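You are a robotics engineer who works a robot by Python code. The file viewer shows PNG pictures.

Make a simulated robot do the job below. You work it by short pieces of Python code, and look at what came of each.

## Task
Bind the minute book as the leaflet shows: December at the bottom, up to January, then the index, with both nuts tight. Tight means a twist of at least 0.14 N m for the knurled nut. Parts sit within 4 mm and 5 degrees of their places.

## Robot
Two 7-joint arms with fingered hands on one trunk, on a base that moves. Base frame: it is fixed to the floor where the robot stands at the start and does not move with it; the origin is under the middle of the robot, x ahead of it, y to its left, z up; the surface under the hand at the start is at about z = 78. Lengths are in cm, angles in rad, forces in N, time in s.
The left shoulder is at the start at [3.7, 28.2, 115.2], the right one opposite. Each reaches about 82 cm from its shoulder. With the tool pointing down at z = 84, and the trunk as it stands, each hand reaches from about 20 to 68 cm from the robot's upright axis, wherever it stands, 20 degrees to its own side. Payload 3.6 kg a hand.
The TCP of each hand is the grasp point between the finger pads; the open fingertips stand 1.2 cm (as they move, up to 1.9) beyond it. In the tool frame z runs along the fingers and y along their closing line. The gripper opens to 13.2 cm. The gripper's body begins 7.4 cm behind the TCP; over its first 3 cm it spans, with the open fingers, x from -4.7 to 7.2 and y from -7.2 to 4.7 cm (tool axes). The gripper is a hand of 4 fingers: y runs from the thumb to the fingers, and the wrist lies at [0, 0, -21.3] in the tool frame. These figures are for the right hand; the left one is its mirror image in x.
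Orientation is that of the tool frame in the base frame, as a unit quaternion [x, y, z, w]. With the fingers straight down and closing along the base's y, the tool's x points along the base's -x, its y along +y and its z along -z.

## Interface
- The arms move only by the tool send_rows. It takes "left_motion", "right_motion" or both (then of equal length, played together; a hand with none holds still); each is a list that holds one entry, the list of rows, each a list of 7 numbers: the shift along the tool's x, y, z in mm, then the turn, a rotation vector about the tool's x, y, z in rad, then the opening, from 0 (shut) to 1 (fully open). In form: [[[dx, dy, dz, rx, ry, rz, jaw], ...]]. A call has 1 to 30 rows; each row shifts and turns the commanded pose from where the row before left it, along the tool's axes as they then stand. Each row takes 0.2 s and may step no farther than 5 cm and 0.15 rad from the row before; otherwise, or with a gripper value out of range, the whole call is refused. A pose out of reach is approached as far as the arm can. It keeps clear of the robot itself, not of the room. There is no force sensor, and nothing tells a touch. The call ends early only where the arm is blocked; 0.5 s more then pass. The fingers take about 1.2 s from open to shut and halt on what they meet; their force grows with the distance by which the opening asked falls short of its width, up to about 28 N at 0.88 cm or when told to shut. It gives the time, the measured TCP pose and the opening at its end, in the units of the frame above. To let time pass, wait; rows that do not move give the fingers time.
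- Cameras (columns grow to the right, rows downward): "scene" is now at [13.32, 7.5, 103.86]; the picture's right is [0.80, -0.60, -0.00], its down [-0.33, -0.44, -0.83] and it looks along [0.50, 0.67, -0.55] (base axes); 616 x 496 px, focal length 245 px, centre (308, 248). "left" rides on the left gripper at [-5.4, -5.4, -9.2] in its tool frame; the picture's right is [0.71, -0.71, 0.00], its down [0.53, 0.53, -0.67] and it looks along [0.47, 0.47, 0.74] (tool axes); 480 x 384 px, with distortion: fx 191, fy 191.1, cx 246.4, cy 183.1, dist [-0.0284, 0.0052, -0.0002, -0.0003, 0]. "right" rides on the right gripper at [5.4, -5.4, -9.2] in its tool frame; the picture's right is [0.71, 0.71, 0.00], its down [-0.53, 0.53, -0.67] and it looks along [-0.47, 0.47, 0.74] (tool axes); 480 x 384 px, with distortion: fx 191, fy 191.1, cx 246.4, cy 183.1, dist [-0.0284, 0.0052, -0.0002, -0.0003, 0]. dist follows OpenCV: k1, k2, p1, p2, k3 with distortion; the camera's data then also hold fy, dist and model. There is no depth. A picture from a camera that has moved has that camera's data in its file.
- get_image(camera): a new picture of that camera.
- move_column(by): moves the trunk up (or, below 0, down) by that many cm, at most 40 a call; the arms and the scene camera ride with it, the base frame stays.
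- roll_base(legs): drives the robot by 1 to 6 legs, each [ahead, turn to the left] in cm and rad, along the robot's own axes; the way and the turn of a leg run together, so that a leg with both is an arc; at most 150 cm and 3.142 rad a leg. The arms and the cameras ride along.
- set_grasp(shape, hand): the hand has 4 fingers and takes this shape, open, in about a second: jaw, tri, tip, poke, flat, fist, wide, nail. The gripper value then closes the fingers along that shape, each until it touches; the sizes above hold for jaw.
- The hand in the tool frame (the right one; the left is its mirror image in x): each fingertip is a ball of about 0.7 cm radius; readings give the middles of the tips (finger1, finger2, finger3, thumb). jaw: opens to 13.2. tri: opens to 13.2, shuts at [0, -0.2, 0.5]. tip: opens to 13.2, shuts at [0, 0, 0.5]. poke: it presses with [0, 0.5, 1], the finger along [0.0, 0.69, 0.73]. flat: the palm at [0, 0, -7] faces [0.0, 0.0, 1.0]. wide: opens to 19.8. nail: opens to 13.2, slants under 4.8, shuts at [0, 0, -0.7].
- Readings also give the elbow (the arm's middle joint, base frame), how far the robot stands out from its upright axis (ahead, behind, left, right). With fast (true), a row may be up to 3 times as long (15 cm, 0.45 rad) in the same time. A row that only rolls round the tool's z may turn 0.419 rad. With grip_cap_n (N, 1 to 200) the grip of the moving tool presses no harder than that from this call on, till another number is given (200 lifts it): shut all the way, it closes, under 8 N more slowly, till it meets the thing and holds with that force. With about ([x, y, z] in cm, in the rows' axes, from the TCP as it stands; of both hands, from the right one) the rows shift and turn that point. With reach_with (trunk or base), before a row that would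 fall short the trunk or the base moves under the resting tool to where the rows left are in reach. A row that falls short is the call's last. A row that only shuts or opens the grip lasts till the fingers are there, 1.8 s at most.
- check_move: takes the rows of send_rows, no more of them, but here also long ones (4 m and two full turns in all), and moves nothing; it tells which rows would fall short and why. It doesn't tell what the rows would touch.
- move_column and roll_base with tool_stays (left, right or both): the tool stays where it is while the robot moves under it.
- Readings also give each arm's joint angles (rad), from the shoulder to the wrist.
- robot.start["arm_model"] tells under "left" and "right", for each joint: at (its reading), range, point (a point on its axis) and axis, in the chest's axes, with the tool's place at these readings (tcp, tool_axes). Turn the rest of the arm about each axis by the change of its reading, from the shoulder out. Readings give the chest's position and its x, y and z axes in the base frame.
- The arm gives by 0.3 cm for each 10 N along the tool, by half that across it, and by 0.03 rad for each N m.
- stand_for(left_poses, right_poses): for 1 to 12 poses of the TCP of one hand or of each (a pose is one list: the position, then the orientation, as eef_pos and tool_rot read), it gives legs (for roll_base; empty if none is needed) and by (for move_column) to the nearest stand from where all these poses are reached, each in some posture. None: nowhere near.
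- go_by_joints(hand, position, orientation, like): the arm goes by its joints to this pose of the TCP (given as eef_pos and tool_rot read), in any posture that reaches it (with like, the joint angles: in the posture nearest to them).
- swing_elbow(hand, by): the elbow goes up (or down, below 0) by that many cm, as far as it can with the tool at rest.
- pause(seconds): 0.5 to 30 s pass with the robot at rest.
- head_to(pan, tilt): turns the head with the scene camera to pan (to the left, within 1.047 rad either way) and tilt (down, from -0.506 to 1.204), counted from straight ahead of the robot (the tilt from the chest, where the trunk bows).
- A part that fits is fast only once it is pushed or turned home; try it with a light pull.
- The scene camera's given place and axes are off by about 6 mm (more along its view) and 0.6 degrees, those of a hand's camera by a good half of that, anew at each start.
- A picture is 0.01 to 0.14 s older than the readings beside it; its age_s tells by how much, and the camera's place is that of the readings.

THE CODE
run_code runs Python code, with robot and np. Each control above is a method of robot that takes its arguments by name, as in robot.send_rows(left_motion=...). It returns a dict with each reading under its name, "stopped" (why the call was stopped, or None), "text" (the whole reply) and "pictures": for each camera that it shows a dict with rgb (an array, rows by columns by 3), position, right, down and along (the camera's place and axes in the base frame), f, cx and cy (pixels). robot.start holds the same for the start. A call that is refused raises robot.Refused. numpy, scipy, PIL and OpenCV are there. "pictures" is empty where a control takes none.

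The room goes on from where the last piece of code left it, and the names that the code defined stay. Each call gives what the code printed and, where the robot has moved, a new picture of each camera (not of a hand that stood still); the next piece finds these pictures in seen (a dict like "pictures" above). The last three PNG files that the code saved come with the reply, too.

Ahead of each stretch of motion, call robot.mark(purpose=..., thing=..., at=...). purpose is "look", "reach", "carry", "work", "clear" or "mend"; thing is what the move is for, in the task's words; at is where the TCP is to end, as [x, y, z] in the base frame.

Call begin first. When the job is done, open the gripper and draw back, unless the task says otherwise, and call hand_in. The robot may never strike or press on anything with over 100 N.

Request:
begin()

```text
The code runs in /workdir/runs/start0.
t: 0.0
left_eef_pos: [30.97, 40.38, 107.42]
left_tool_rot: [0.0, 1.0, 0.0, 0.0]
left_width: 13.2
left_shape: jaw
left_fingertips: [[-7.27, -0.01, 0.54], [-0.06, 7.27, 0.51], [7.34, 0.0, 0.5], [0.02, -7.35, 0.54]]
left_joint angles: [0.602, 1.696, -0.141, 2.189, -1.201, 1.806, -0.773]
left_elbow: [9.59, 58.2, 120.91]
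right_eef_pos: [35.27, 3.61, 107.78]
right_tool_rot: [-0.001, 1.0, 0.0, 0.0]
right_width: 13.18
right_shape: jaw
right_fingertips: [[7.23, -0.07, 0.56], [-0.05, 7.2, 0.46], [-7.16, -0.01, 0.44], [-0.02, -7.28, 0.52]]
right_joint angles: [1.6, 0.237, -0.848, 1.632, 1.578, -1.995, 0.127]
right_elbow: [35.3, -22.95, 117.36]
trunk travel left (down, up): [-42.5, 25.1]
robot x, y, heading: [-0.22, 0.02, -0.007]
stands out: [43.3, 25.0, 65.4, 34.7]
chest position: [0.65, 0.04, 114.78]
chest axes: [[0.9996, 0.0, -0.0293], [0.0, 1.0, -0.0001], [0.0293, 0.0001, 0.9996]]
head pan, tilt: [0.925, 0.583]
at 0 s; pictures: scene, right, left
```

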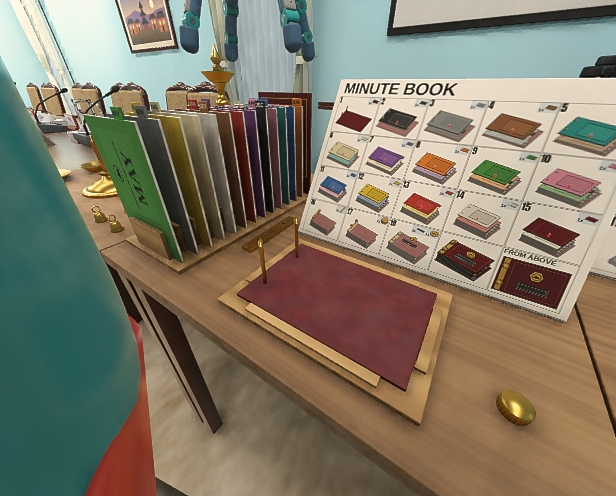

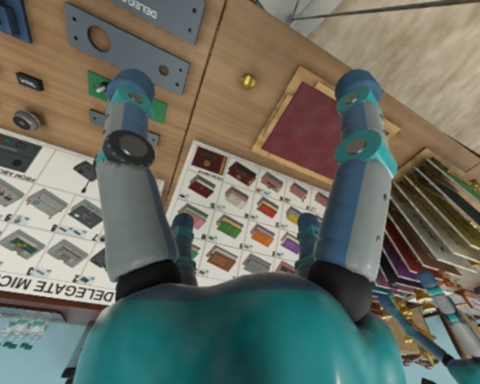

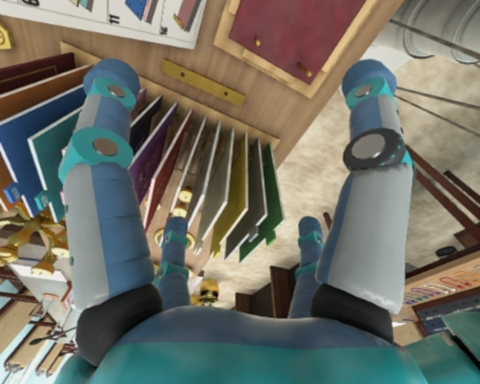

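```python
import numpy as np, cv2
from PIL import Image
S=robot.start
print(S.keys())
print(S['pictures'].keys())
for k,p in S['pictures'].items():
    print(k,{a:(b if a!='rgb' else b.shape) for a,b in p.items()})
print(S['arm_model'])
def crop(p,box,s,name):
    rgb=p['rgb'] if isinstance(p,dict) else p
    im=Image.fromarray(rgb).crop(box); im=im.resize((int(im.width*s),int(im.height*s)),Image.LANCZOS); im.save(name)
sc=S['pictures']['scene']
crop(sc,(290,70,616,330),4,'a.png')
crop(sc,(70,80,330,300),5,'b.png')
crop(sc,(200,200,560,440),4,'c.png')
```

```text
dict_keys(['stopped', 'text', 't', 'left_eef_pos', 'left_tool_rot', 'left_width', 'left_shape', 'left_fingertips', 'left_joint angles', 'left_elbow', 'right_eef_pos', 'right_tool_rot', 'right_width', 'right_shape', 'right_fingertips', 'right_joint angles', 'right_elbow', 'trunk travel left (down, up)', 'robot x, y, heading', 'stands out', 'chest position', 'chest axes', 'head pan, tilt', 'pictures', 'arm_model'])
dict_keys(['scene', 'right', 'left'])
scene {'position': array([ 13.32,   7.5 , 103.86]), 'right': array([ 7.989e-01, -6.014e-01, -6.000e-04]), 'down': array([-0.332 , -0.4402, -0.8343]), 'along': array([ 0.5015,  0.6667, -0.5513]), 'f': 245.1, 'cx': 308.0, 'cy': 248.0, 'age_s': 0.039, 'rgb': (496, 616, 3)}
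right {'position': array([ 29.91,  -1.76, 117.04]), 'right': array([-0.7072,  0.707 , -0.0013]), 'down': array([0.5253, 0.5267, 0.6682]), 'along': array([ 0.4731,  0.4719, -0.7439]), 'f': 191.0, 'cx': 246.4, 'cy': 183.1, 'fy': 191.1, 'dist': array([-0.0284,  0.0052, -0.0002, -0.0003,  0.    ]), 'model': 'radial', 'age_s': 0.024, 'rgb': (384, 480, 3)}
left {'position': array([ 36.44,  35.24, 116.54]), 'right': array([-0.7072, -0.707 , -0.0008]), 'down': array([-0.5266,  0.5261,  0.6677]), 'along': array([-0.4716,  0.4727, -0.7445]), 'f': 191.0, 'cx': 246.4, 'cy': 183.1, 'fy': 191.1, 'dist': array([-0.0284,  0.0052, -0.0002, -0.0003,  0.    ]), 'model': 'radial', 'age_s': 0.025, 'rgb': (384, 480, 3)}
{'left': {'at': [0.60249, 1.69716, -0.1419, 2.18794, -1.20096, 1.80572, -0.77388], 'range': [[-1.15192, 2.96706], [-0.40143, 2.56563], [-2.56563, 2.56563], [0.03491, 2.51327], [-2.86234, 2.86234], [-2.00713, 2.00713], [-3.00197, 3.00197]], 'point': [[1.91, 21.45, 0.15], [3.05, 28.15, 0.49], [3.96, 37.35, 1.94], [8.71, 58.37, 6.55], [16.65, 54.03, 9.96], [29.82, 40.41, 14.9], [29.98, 40.41, 9.41]], 'axis': [[0.0002, -0.9553, -0.2956], [0.8235, -0.1675, 0.542], [-0.0978, -0.983, -0.1552], [0.4367, 0.0977, -0.8943], [-0.6727, 0.6955, -0.2525], [0.7148, 0.699, 0.0212], [-0.0294, -0.0002, 0.9996]], 'slides': [False, False, False, False, False, False, False], 'tcp': [30.45, 40.42, -6.38], 'tool_axes': [[-0.9996, -0.0002, -0.0294], [-0.0002, 1.0, 0.0002], [0.0294, 0.0002, -0.9996]]}, 'right': {'at': [1.60047, 0.23719, -0.8484, 1.63153, 1.57743, -1.99404, 0.12706], 'range': [[-1.15192, 2.96706], [-0.40143, 2.56563], [-2.56563, 2.56563], [0.03491, 2.51327], [-2.86234, 2.86234], [-2.00713, 2.00713], [-3.00197, 3.00197]], 'point': [[1.91, -21.47, 0.15], [3.92, -27.66, 2.13], [13.26, -27.01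, 2.22], [34.85, -22.86, 3.64], [36.57, -14.17, 7.5], [34.07, 3.54, 15.48], [34.23, 3.55, 9.98]], 'axis': [[-0.0002, -0.9554, 0.2955], [0.0303, -0.2953, -0.9549], [0.9976, 0.0687, 0.0105], [0.0185, -0.4086, 0.9126], [-0.1274, 0.9043, 0.4074], [0.9915, 0.1265, 0.0293], [0.0295, 0.0003, -0.9996]], 'slides': [False, False, False, False, False, False, False], 'tcp': [34.7, 3.55, -5.8], 'tool_axes': [[-0.9996, 0.0002, -0.0295], [0.0002, 1.0, 0.0003], [0.0295, 0.0003, -0.9996]]}}
at 0 s; pictures: a.png, b.png, c.png
```

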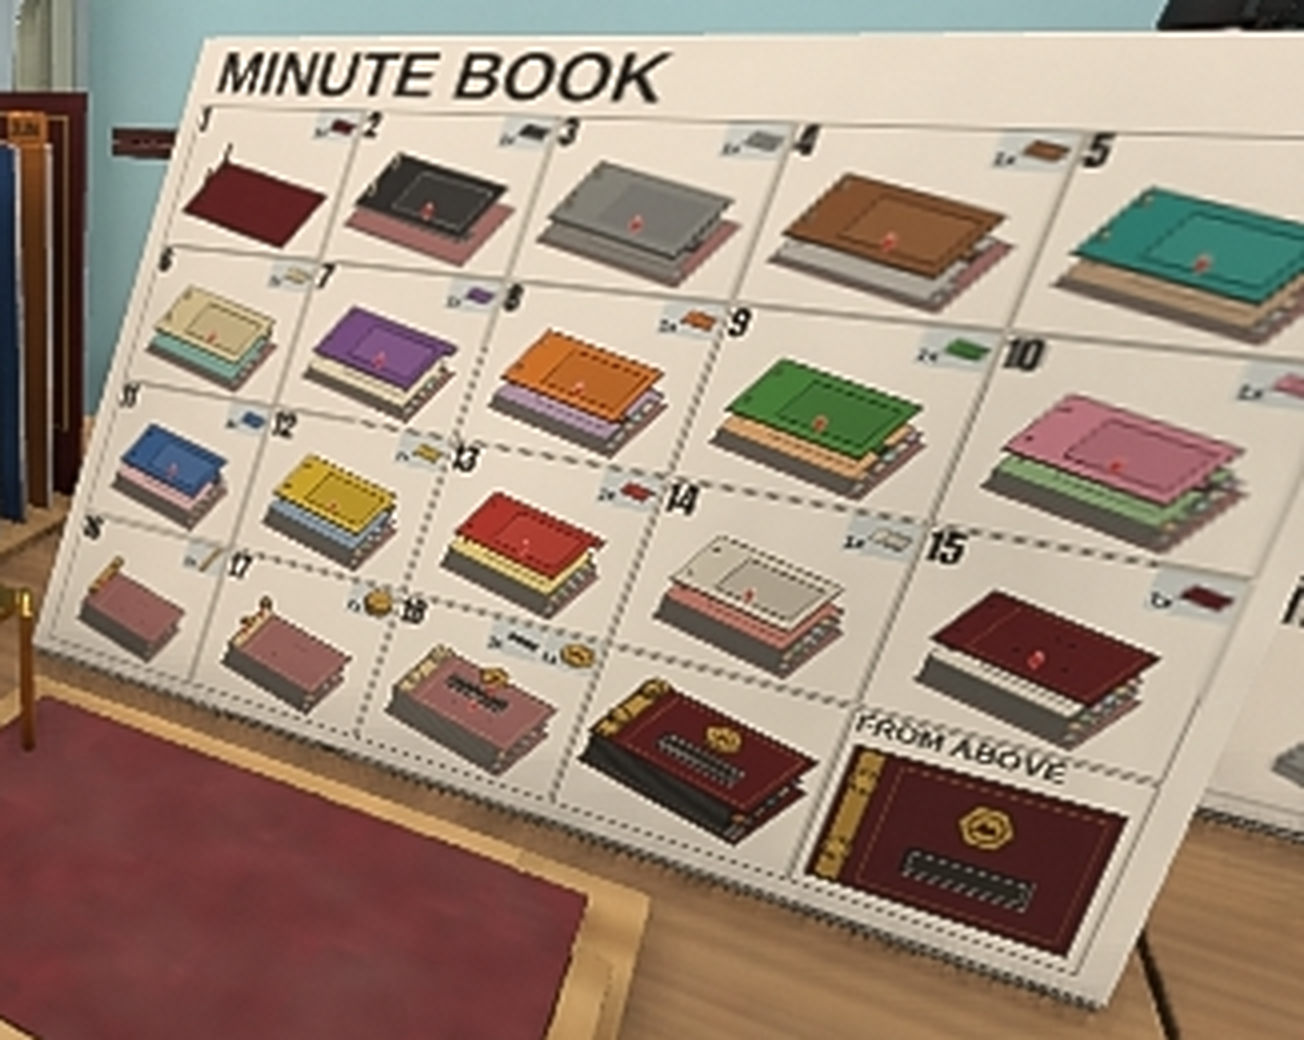

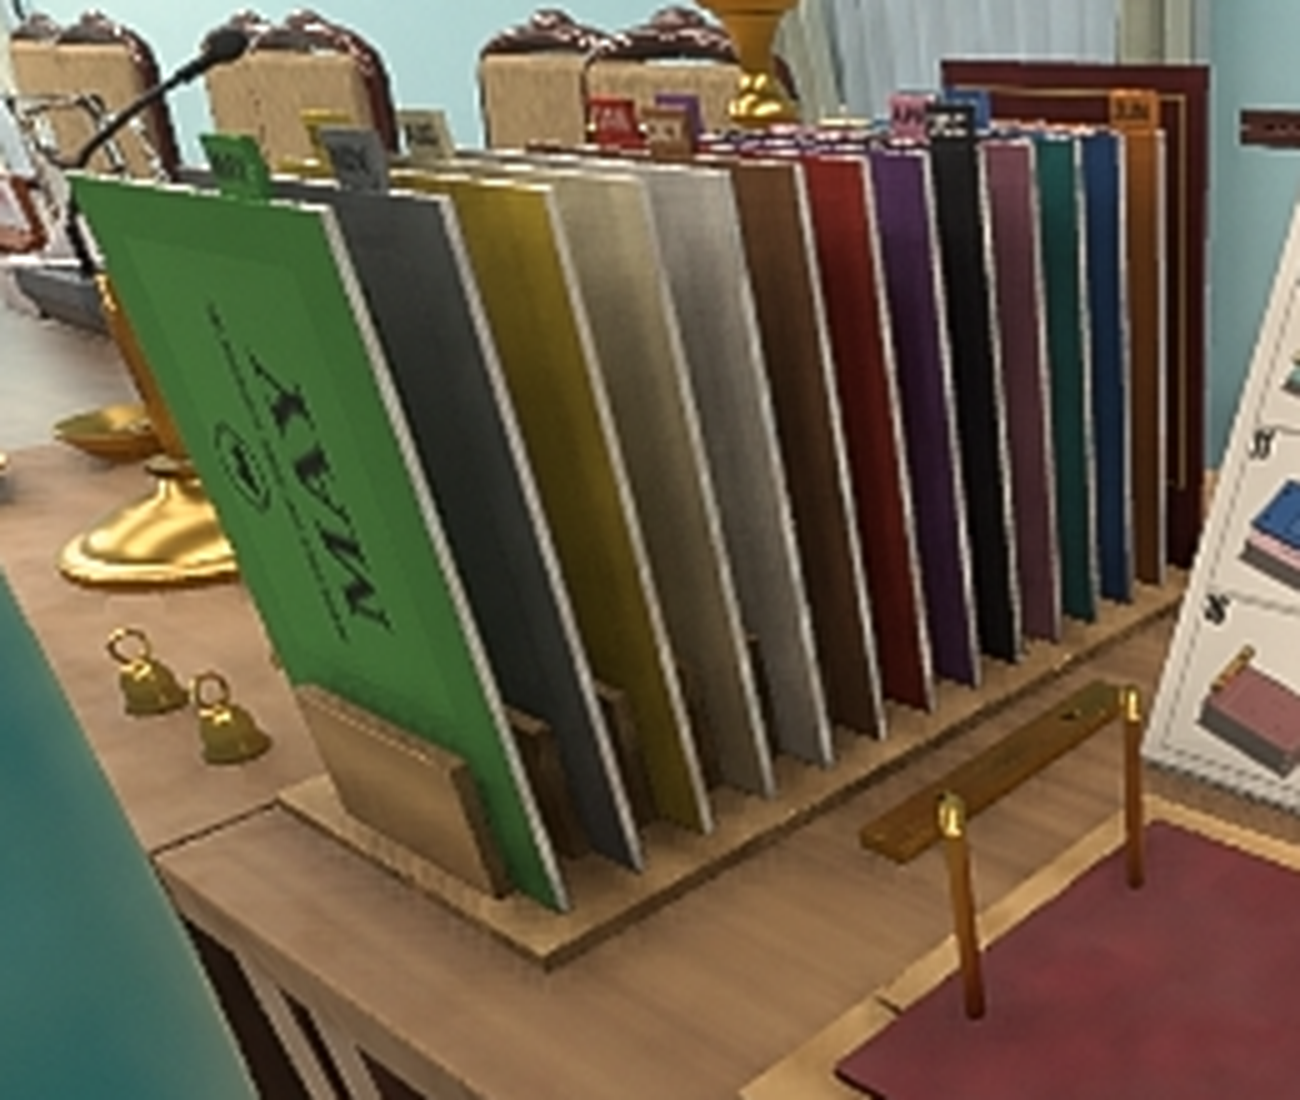

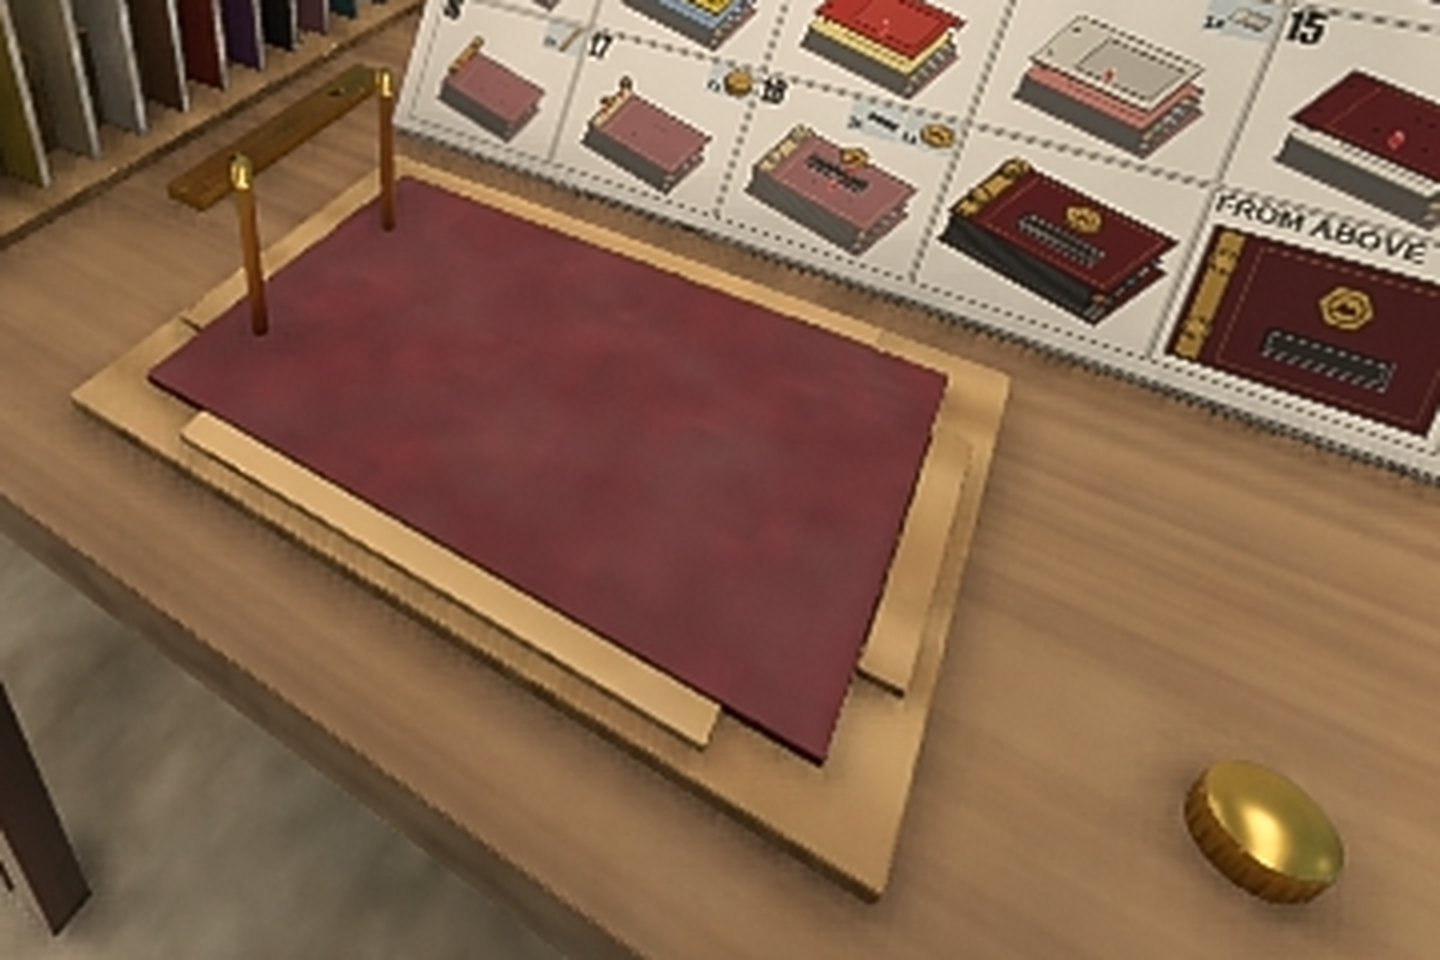

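```python
crop(S['pictures']['left'],(0,0,480,384),3,'a.png')
crop(S['pictures']['right'],(0,0,480,384),3,'b.png')
crop(sc,(0,0,616,496),2.4,'c.png')
```

```text
at 0 s; pictures: a.png, b.png, c.png
```

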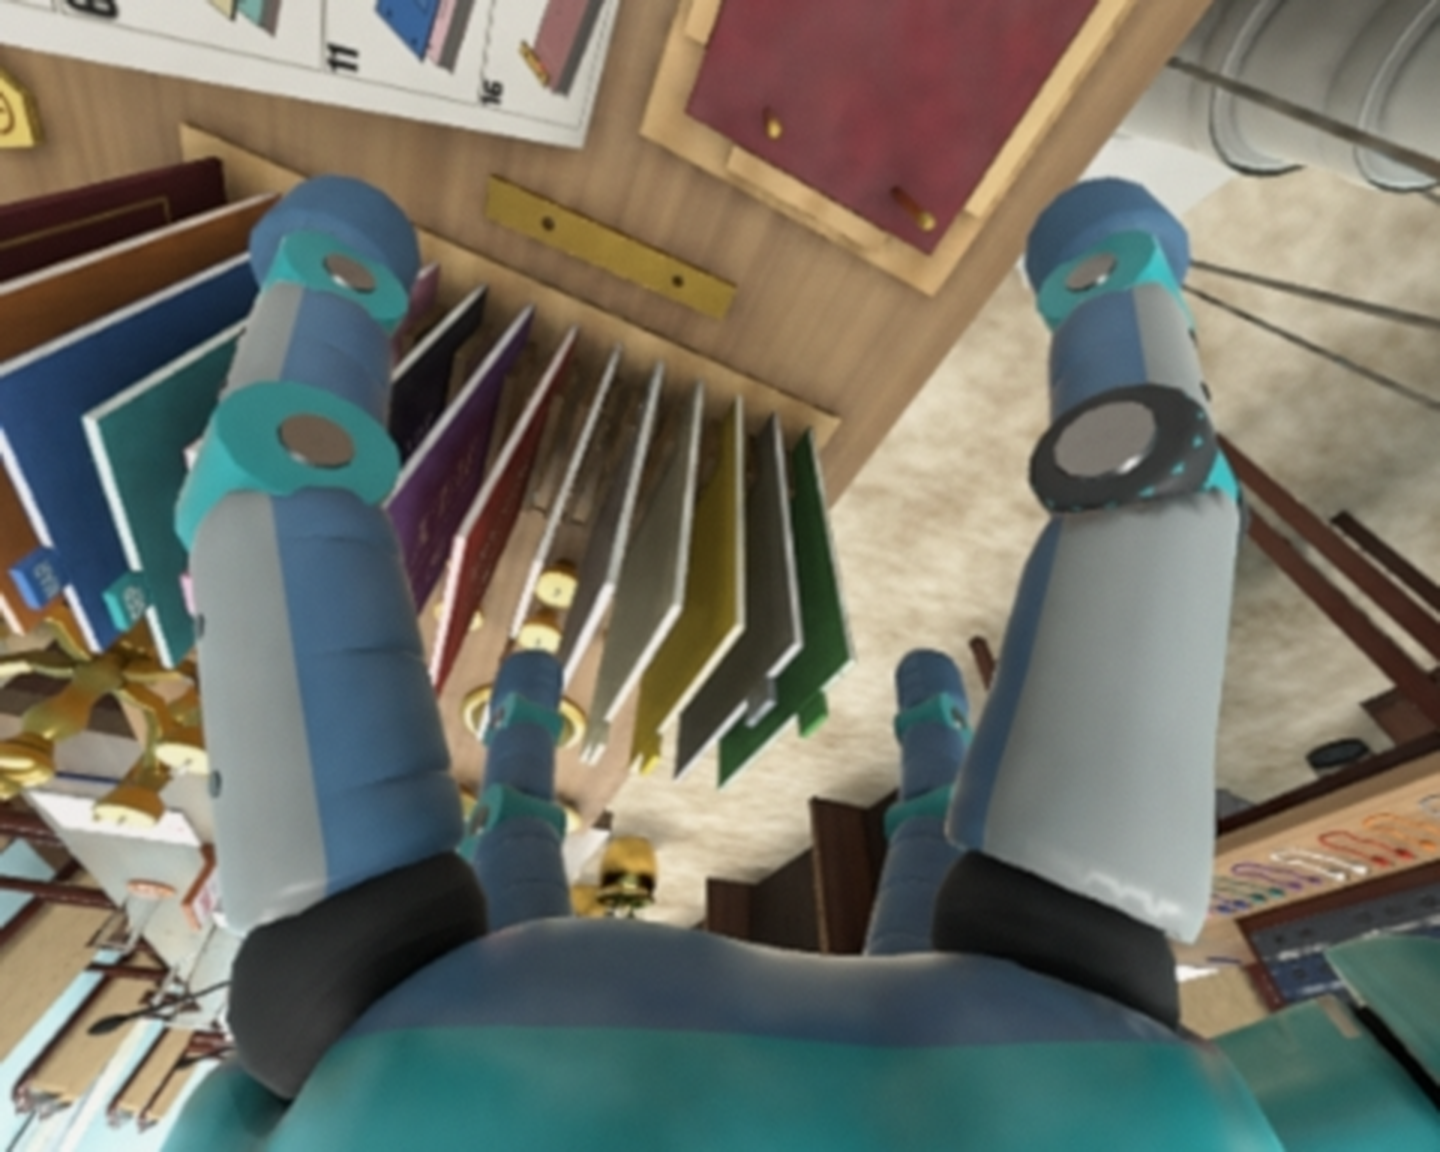

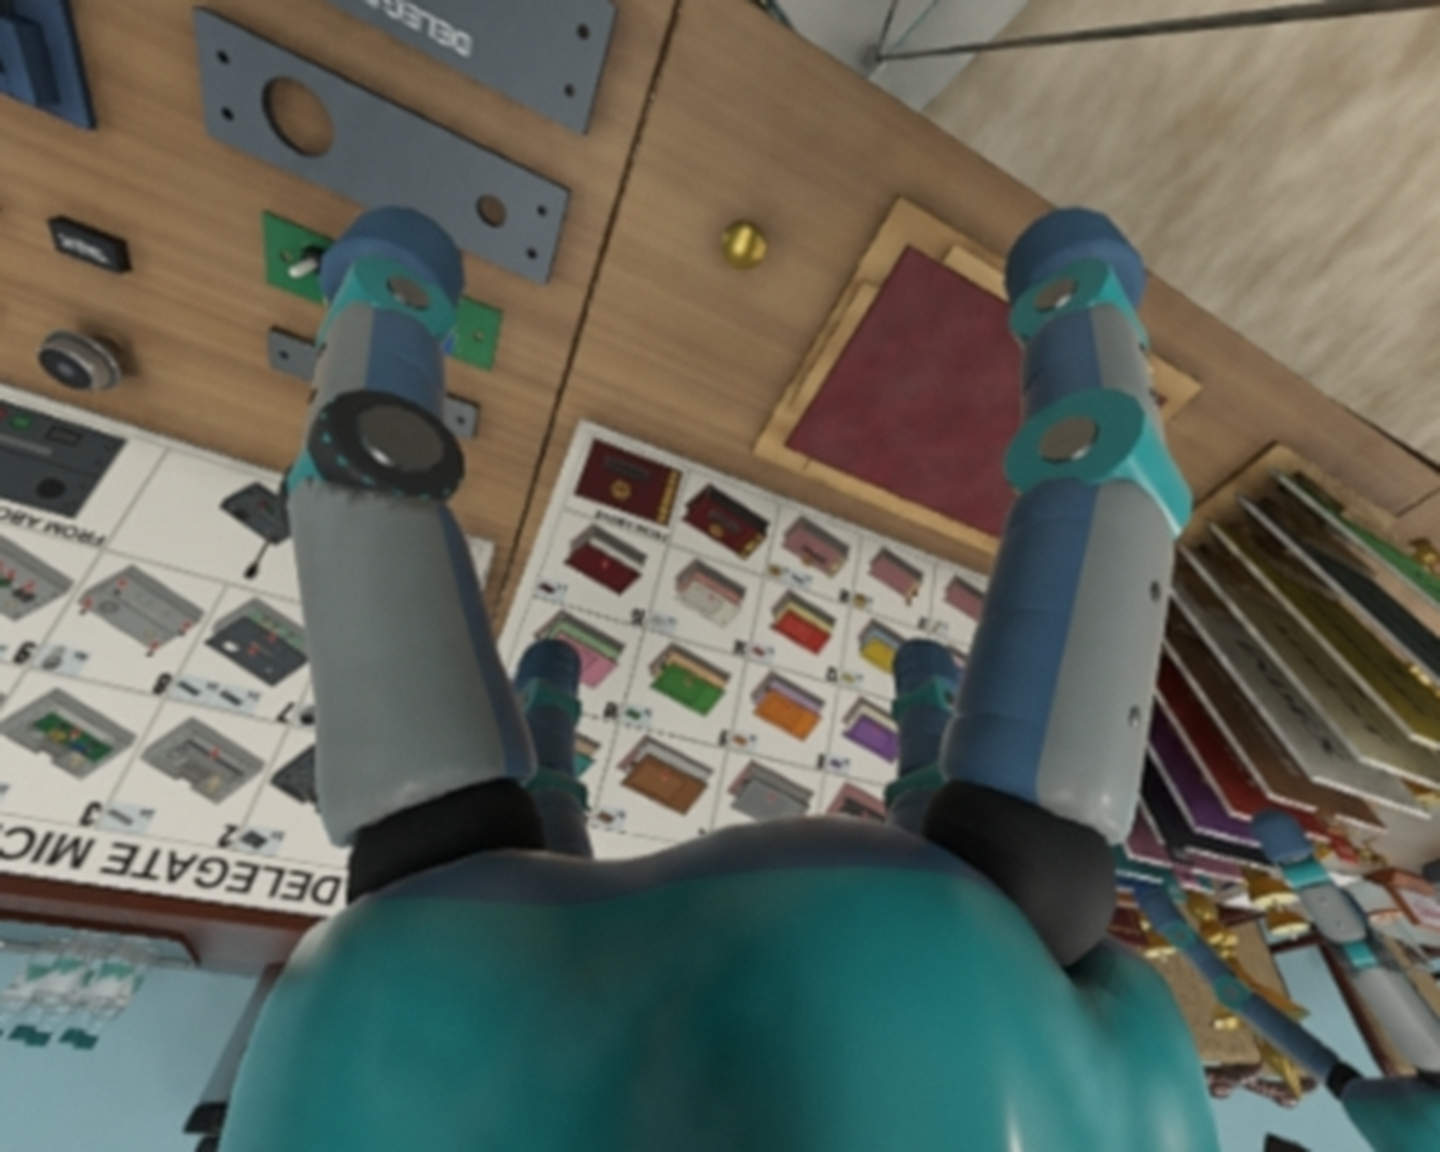

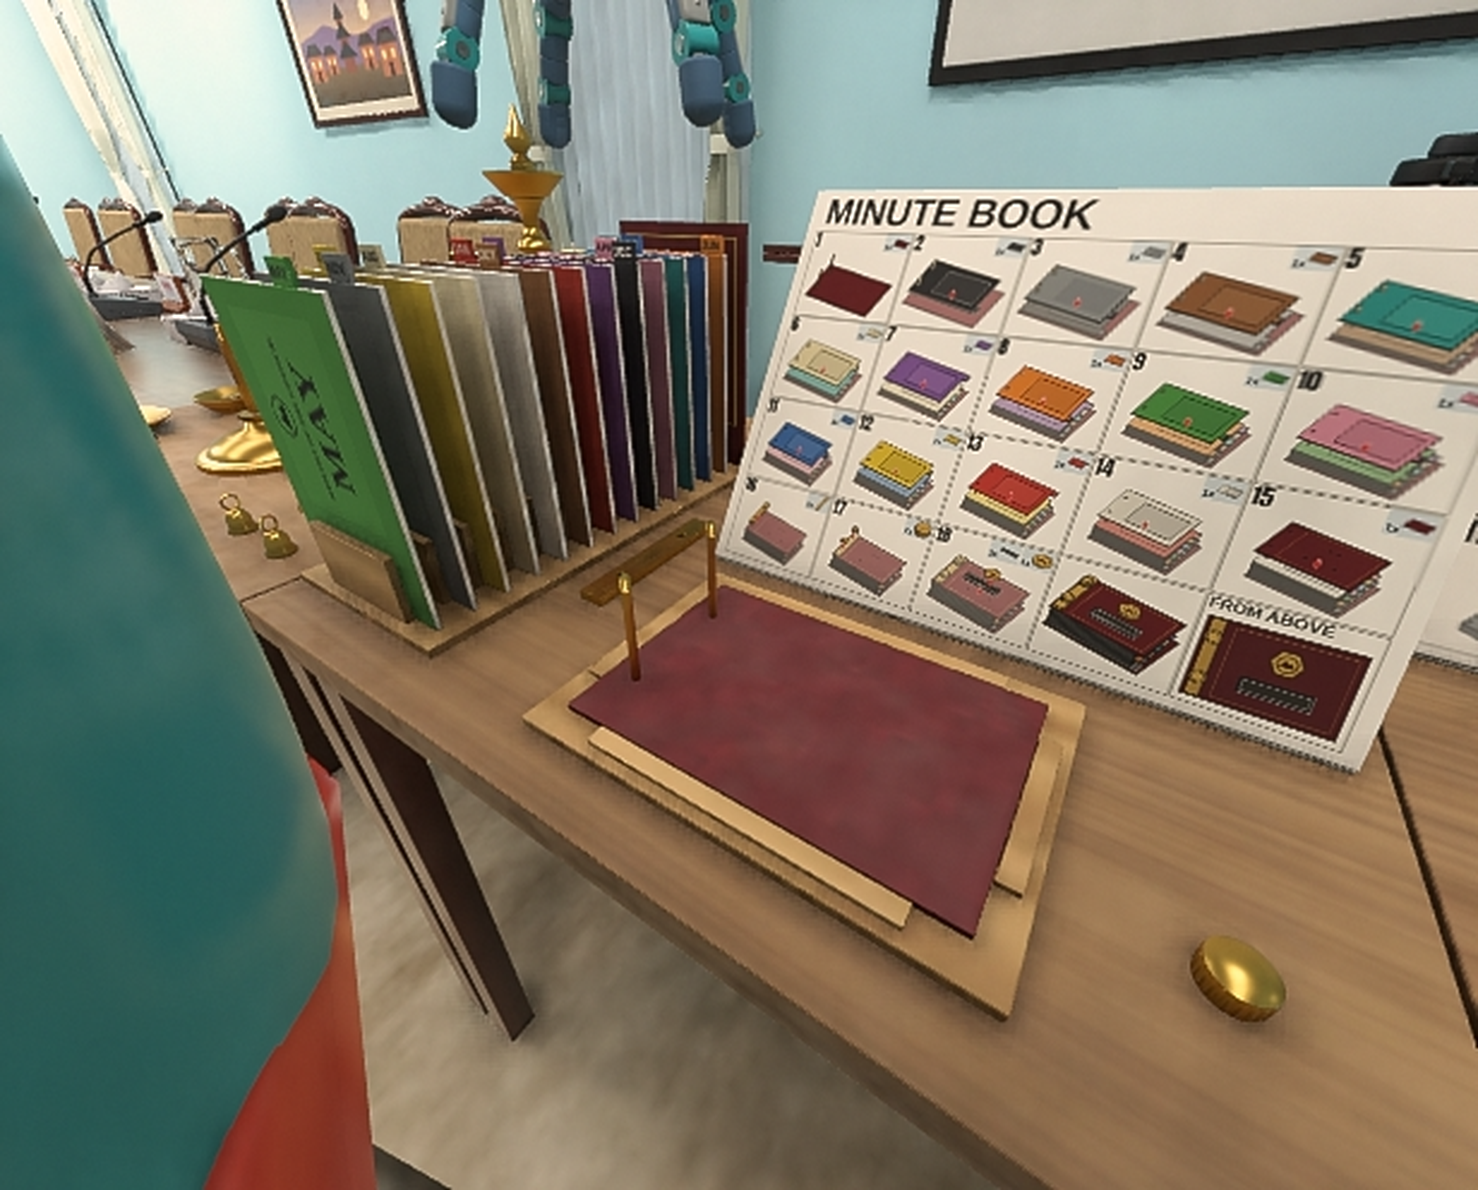

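```python
from scipy.spatial.transform import Rotation as Rot
from scipy.optimize import least_squares
from PIL import ImageDraw
def camR(p):
    R=np.array([p['right'],p['down'],p['along']],float).T
    U,_,Vt=np.linalg.svd(R); return U@Vt
def proj(p,X):
    X=np.asarray(X,float); Xc=(X-p['position'])@camR(p)
    z=Xc[...,2]; x=Xc[...,0]/z; y=Xc[...,1]/z
    if 'dist' in p:
        k1,k2,p1,p2,k3=p['dist']; r2=x*x+y*y; s=1+k1*r2+k2*r2**2+k3*r2**3
        x,y=x*s+2*p1*x*y+p2*(r2+2*x*x), y*s+p1*(r2+2*y*y)+2*p2*x*y
    u=p['f']*x+p['cx']; v=p.get('fy',p['f'])*y+p['cy']
    out=np.stack([u,v],-1); out=np.where((z>0.1)[...,None],out,-1e4)
    return out
def ray(p,uv):
    uv=np.asarray(uv,float)
    x=(uv[...,0]-p['cx'])/p['f']; y=(uv[...,1]-p['cy'])/p.get('fy',p['f'])
    if 'dist' in p:
        k1,k2,p1,p2,k3=p['dist']; x0,y0=x,y
        for i in range(20):
            r2=x*x+y*y; s=1+k1*r2+k2*r2**2+k3*r2**3
            x,y=(x0-2*p1*x*y-p2*(r2+2*x*x))/s,(y0-p1*(r2+2*y*y)-2*p2*x*y)/s
    d=np.stack([x,y,np.ones_like(x)],-1)@camR(p).T
    return d/np.linalg.norm(d,axis=-1,keepdims=True)
def onz(p,uv,z):
    d=ray(p,uv); t=(z-p['position'][2])/d[...,2]; return p['position']+d*t[...,None]
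def onplane(p,uv,P,n):
    d=ray(p,uv); t=np.dot(np.asarray(P)-p['position'],n)/(d@np.asarray(n)); return p['position']+d*np.asarray(t)[...,None]
def tri(*obs):
    A=np.zeros((3,3));b=np.zeros(3)
    for p,uv in obs:
        d=ray(p,uv);M=np.eye(3)-np.outer(d,d);A+=M;b+=M@p['position']
    X=np.linalg.solve(A,b)
    return X,[np.round(proj(p,X)-uv,1) for p,uv in obs]
def rect(p,O,ex,ey,w,h,s):
    # picture of plane: origin O top-left, ex right, ey down (cm), s px per cm
    u,v=np.meshgrid((np.arange(int(w*s))+.5)/s,(np.arange(int(h*s))+.5)/s)
    X=np.asarray(O)+u[...,None]*np.asarray(ex)+v[...,None]*np.asarray(ey)
    q=proj(p,X).astype(np.float32)
    return cv2.remap(p['rgb'],q[...,0],q[...,1],cv2.INTER_CUBIC)
def ortho(p,z,x0,x1,y0,y1,s,name=None,grid=5):
    im=Image.fromarray(rect(p,[x1,y1,z],[0,-1,0],[-1,0,0],y1-y0,x1-x0,s)); d=ImageDraw.Draw(im)
    if grid:
        for x in np.arange(np.ceil(x0/grid)*grid,x1,grid):
            d.text((2,(x1-x)*s),f'{x:g}',fill='cyan')
            for y in np.arange(np.ceil(y0/grid)*grid,y1,grid):
                cx,cy=(y1-y)*s,(x1-x)*s
                d.line([cx-3,cy,cx+3,cy],fill='cyan');d.line([cx,cy-3,cx,cy+3],fill='cyan')
        for y in np.arange(np.ceil(y0/grid)*grid,y1,grid): d.text(((y1-y)*s,2),f'{y:g}',fill='cyan')
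    if name: im.save(name)
    return im
P0=S['pictures']
ortho(P0['scene'],78,10,80,-10,80,14,'a.png')
ortho(P0['left'],78,10,80,-10,80,14,'b.png')
ortho(P0['right'],78,10,80,-30,60,14,'c.png')
```

```text
at 0 s; pictures: a.png, b.png, c.png
```

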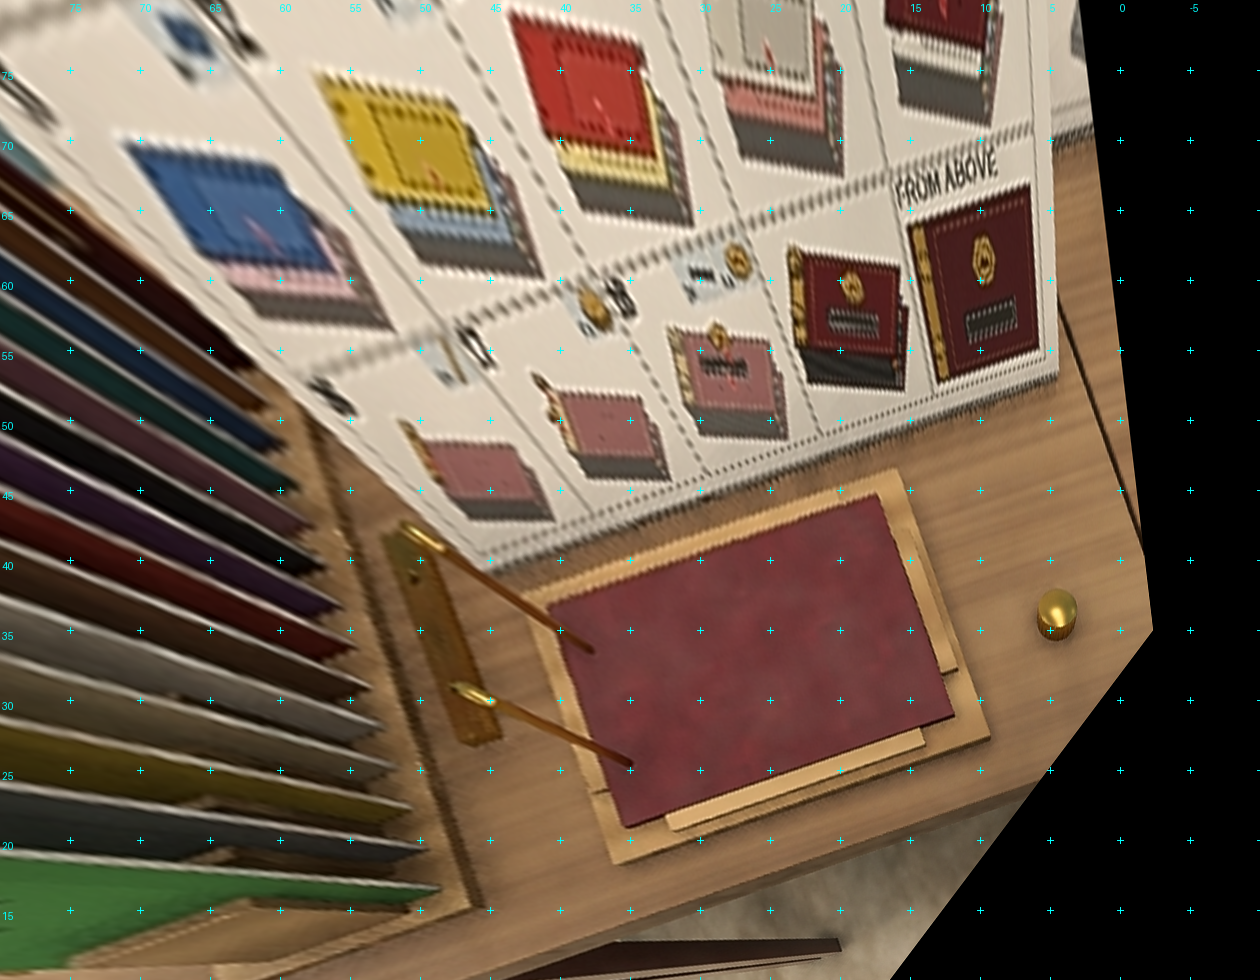

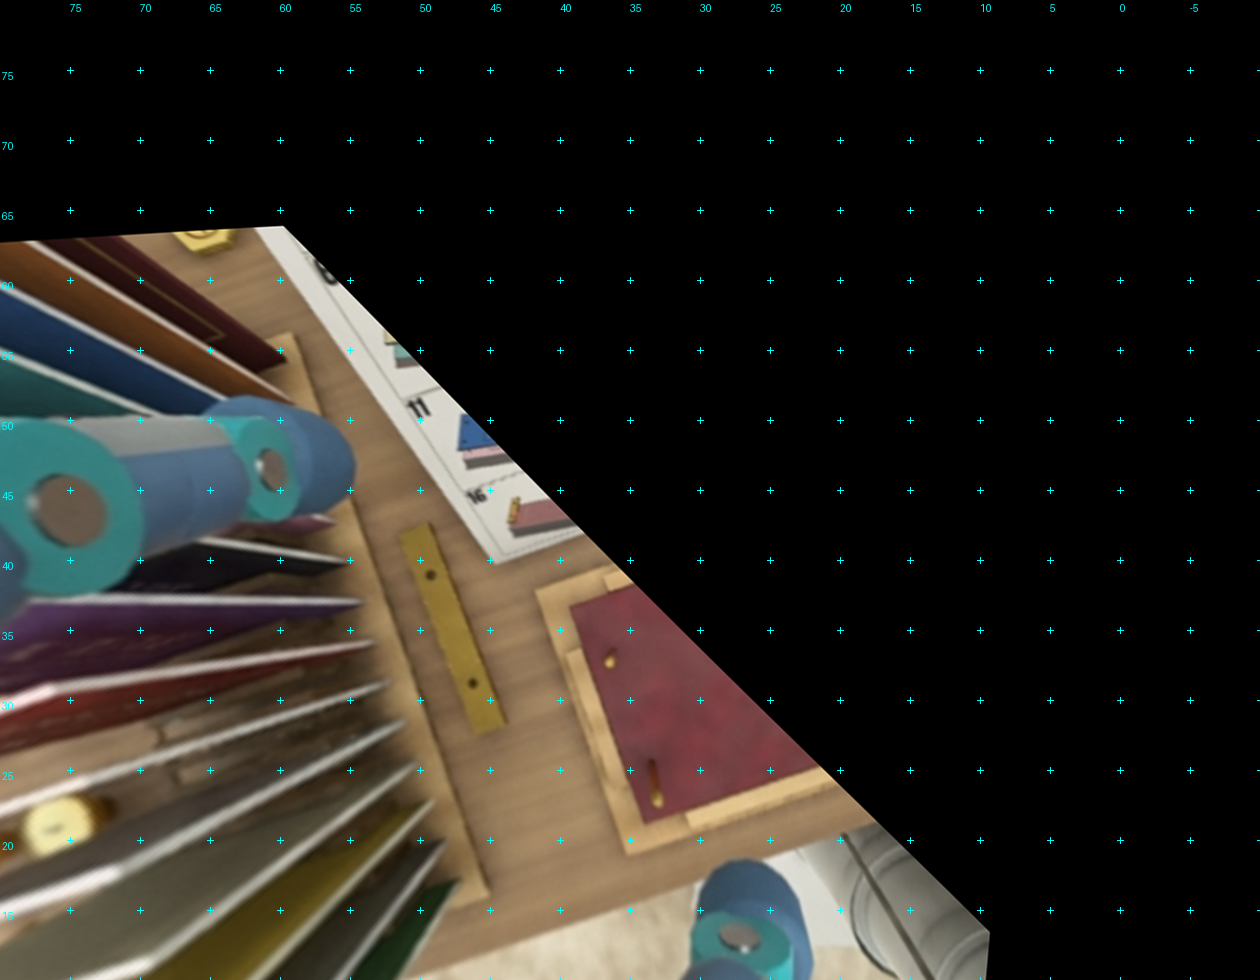

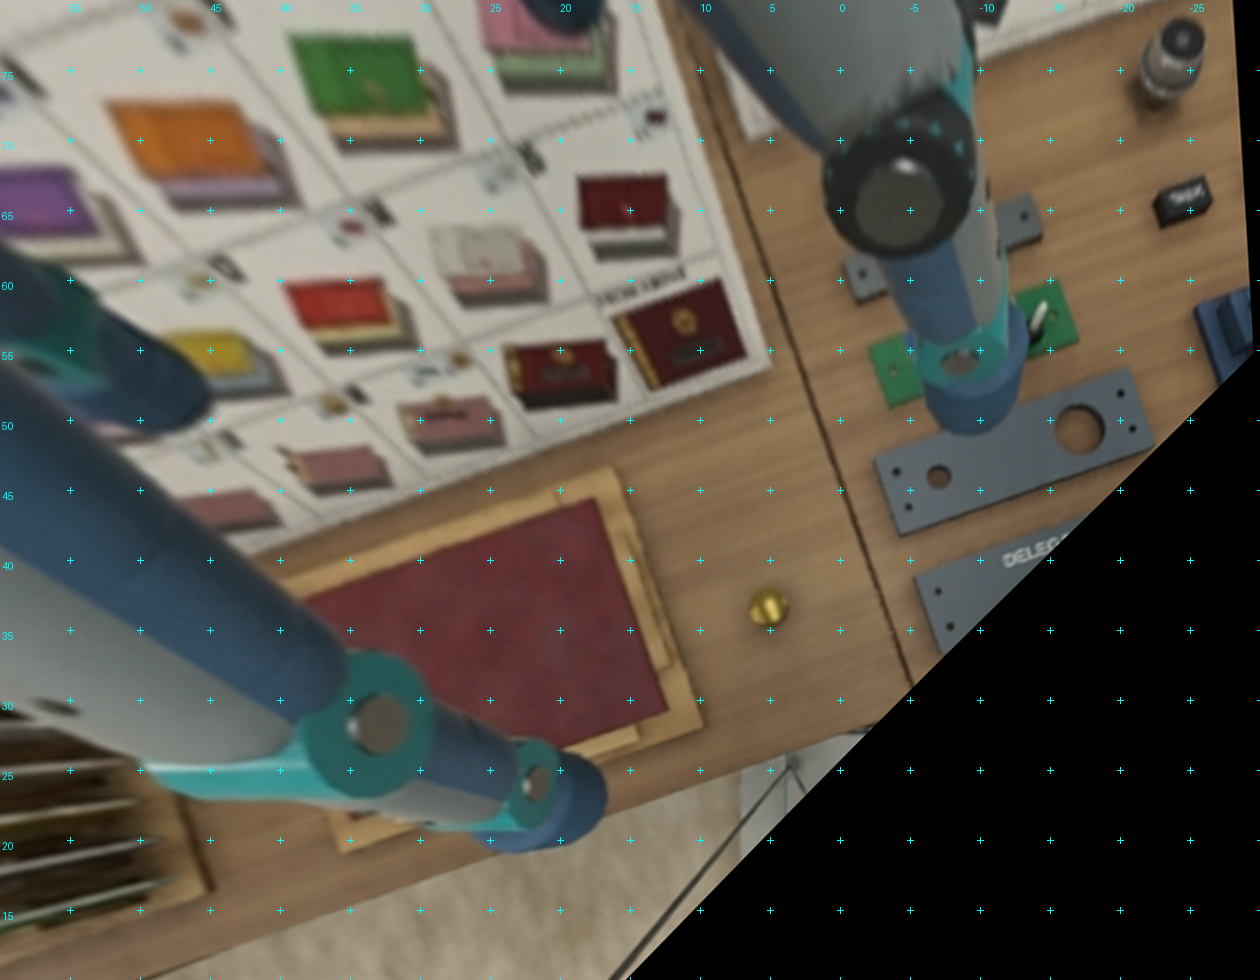

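```python
def zoom(p,box,s,name=None,pts=None,step=10):
    rgb=p['rgb'] if isinstance(p,dict) else p
    x0,y0,x1,y1=[int(round(b)) for b in box]
    im=Image.fromarray(rgb).crop((x0,y0,x1,y1)); im=im.resize((int(im.width*s),int(im.height*s)),Image.BICUBIC); d=ImageDraw.Draw(im)
    # pixel centres are at integer coordinates
    if step:
        for x in range(int(np.ceil(x0/step)*step),x1,step):
            X=(x-x0+.5)*s; d.line([X,0,X,6],fill='cyan'); d.text((X+2,6),str(x),fill='cyan')
        for y in range(int(np.ceil(y0/step)*step),y1,step):
            Y=(y-y0+.5)*s; d.line([0,Y,6,Y],fill='cyan'); d.text((8,Y-4),str(y),fill='cyan')
    if pts is not None:
        for q in np.reshape(pts,(-1,2)):
            X,Y=(q[0]-x0+.5)*s,(q[1]-y0+.5)*s
            d.line([X-4,Y,X+4,Y],fill='lime');d.line([X,Y-4,X,Y+4],fill='lime')
    if name: im.save(name)
    return im
zoom(P0['scene'],(210,205,330,325),10,'a.png')
zoom(P0['left'],(150,20,330,120),8,'b.png')
zoom(P0['left'],(140,90,300,270),7,'c.png')
```

```text
at 0 s; pictures: a.png, b.png, c.png
```

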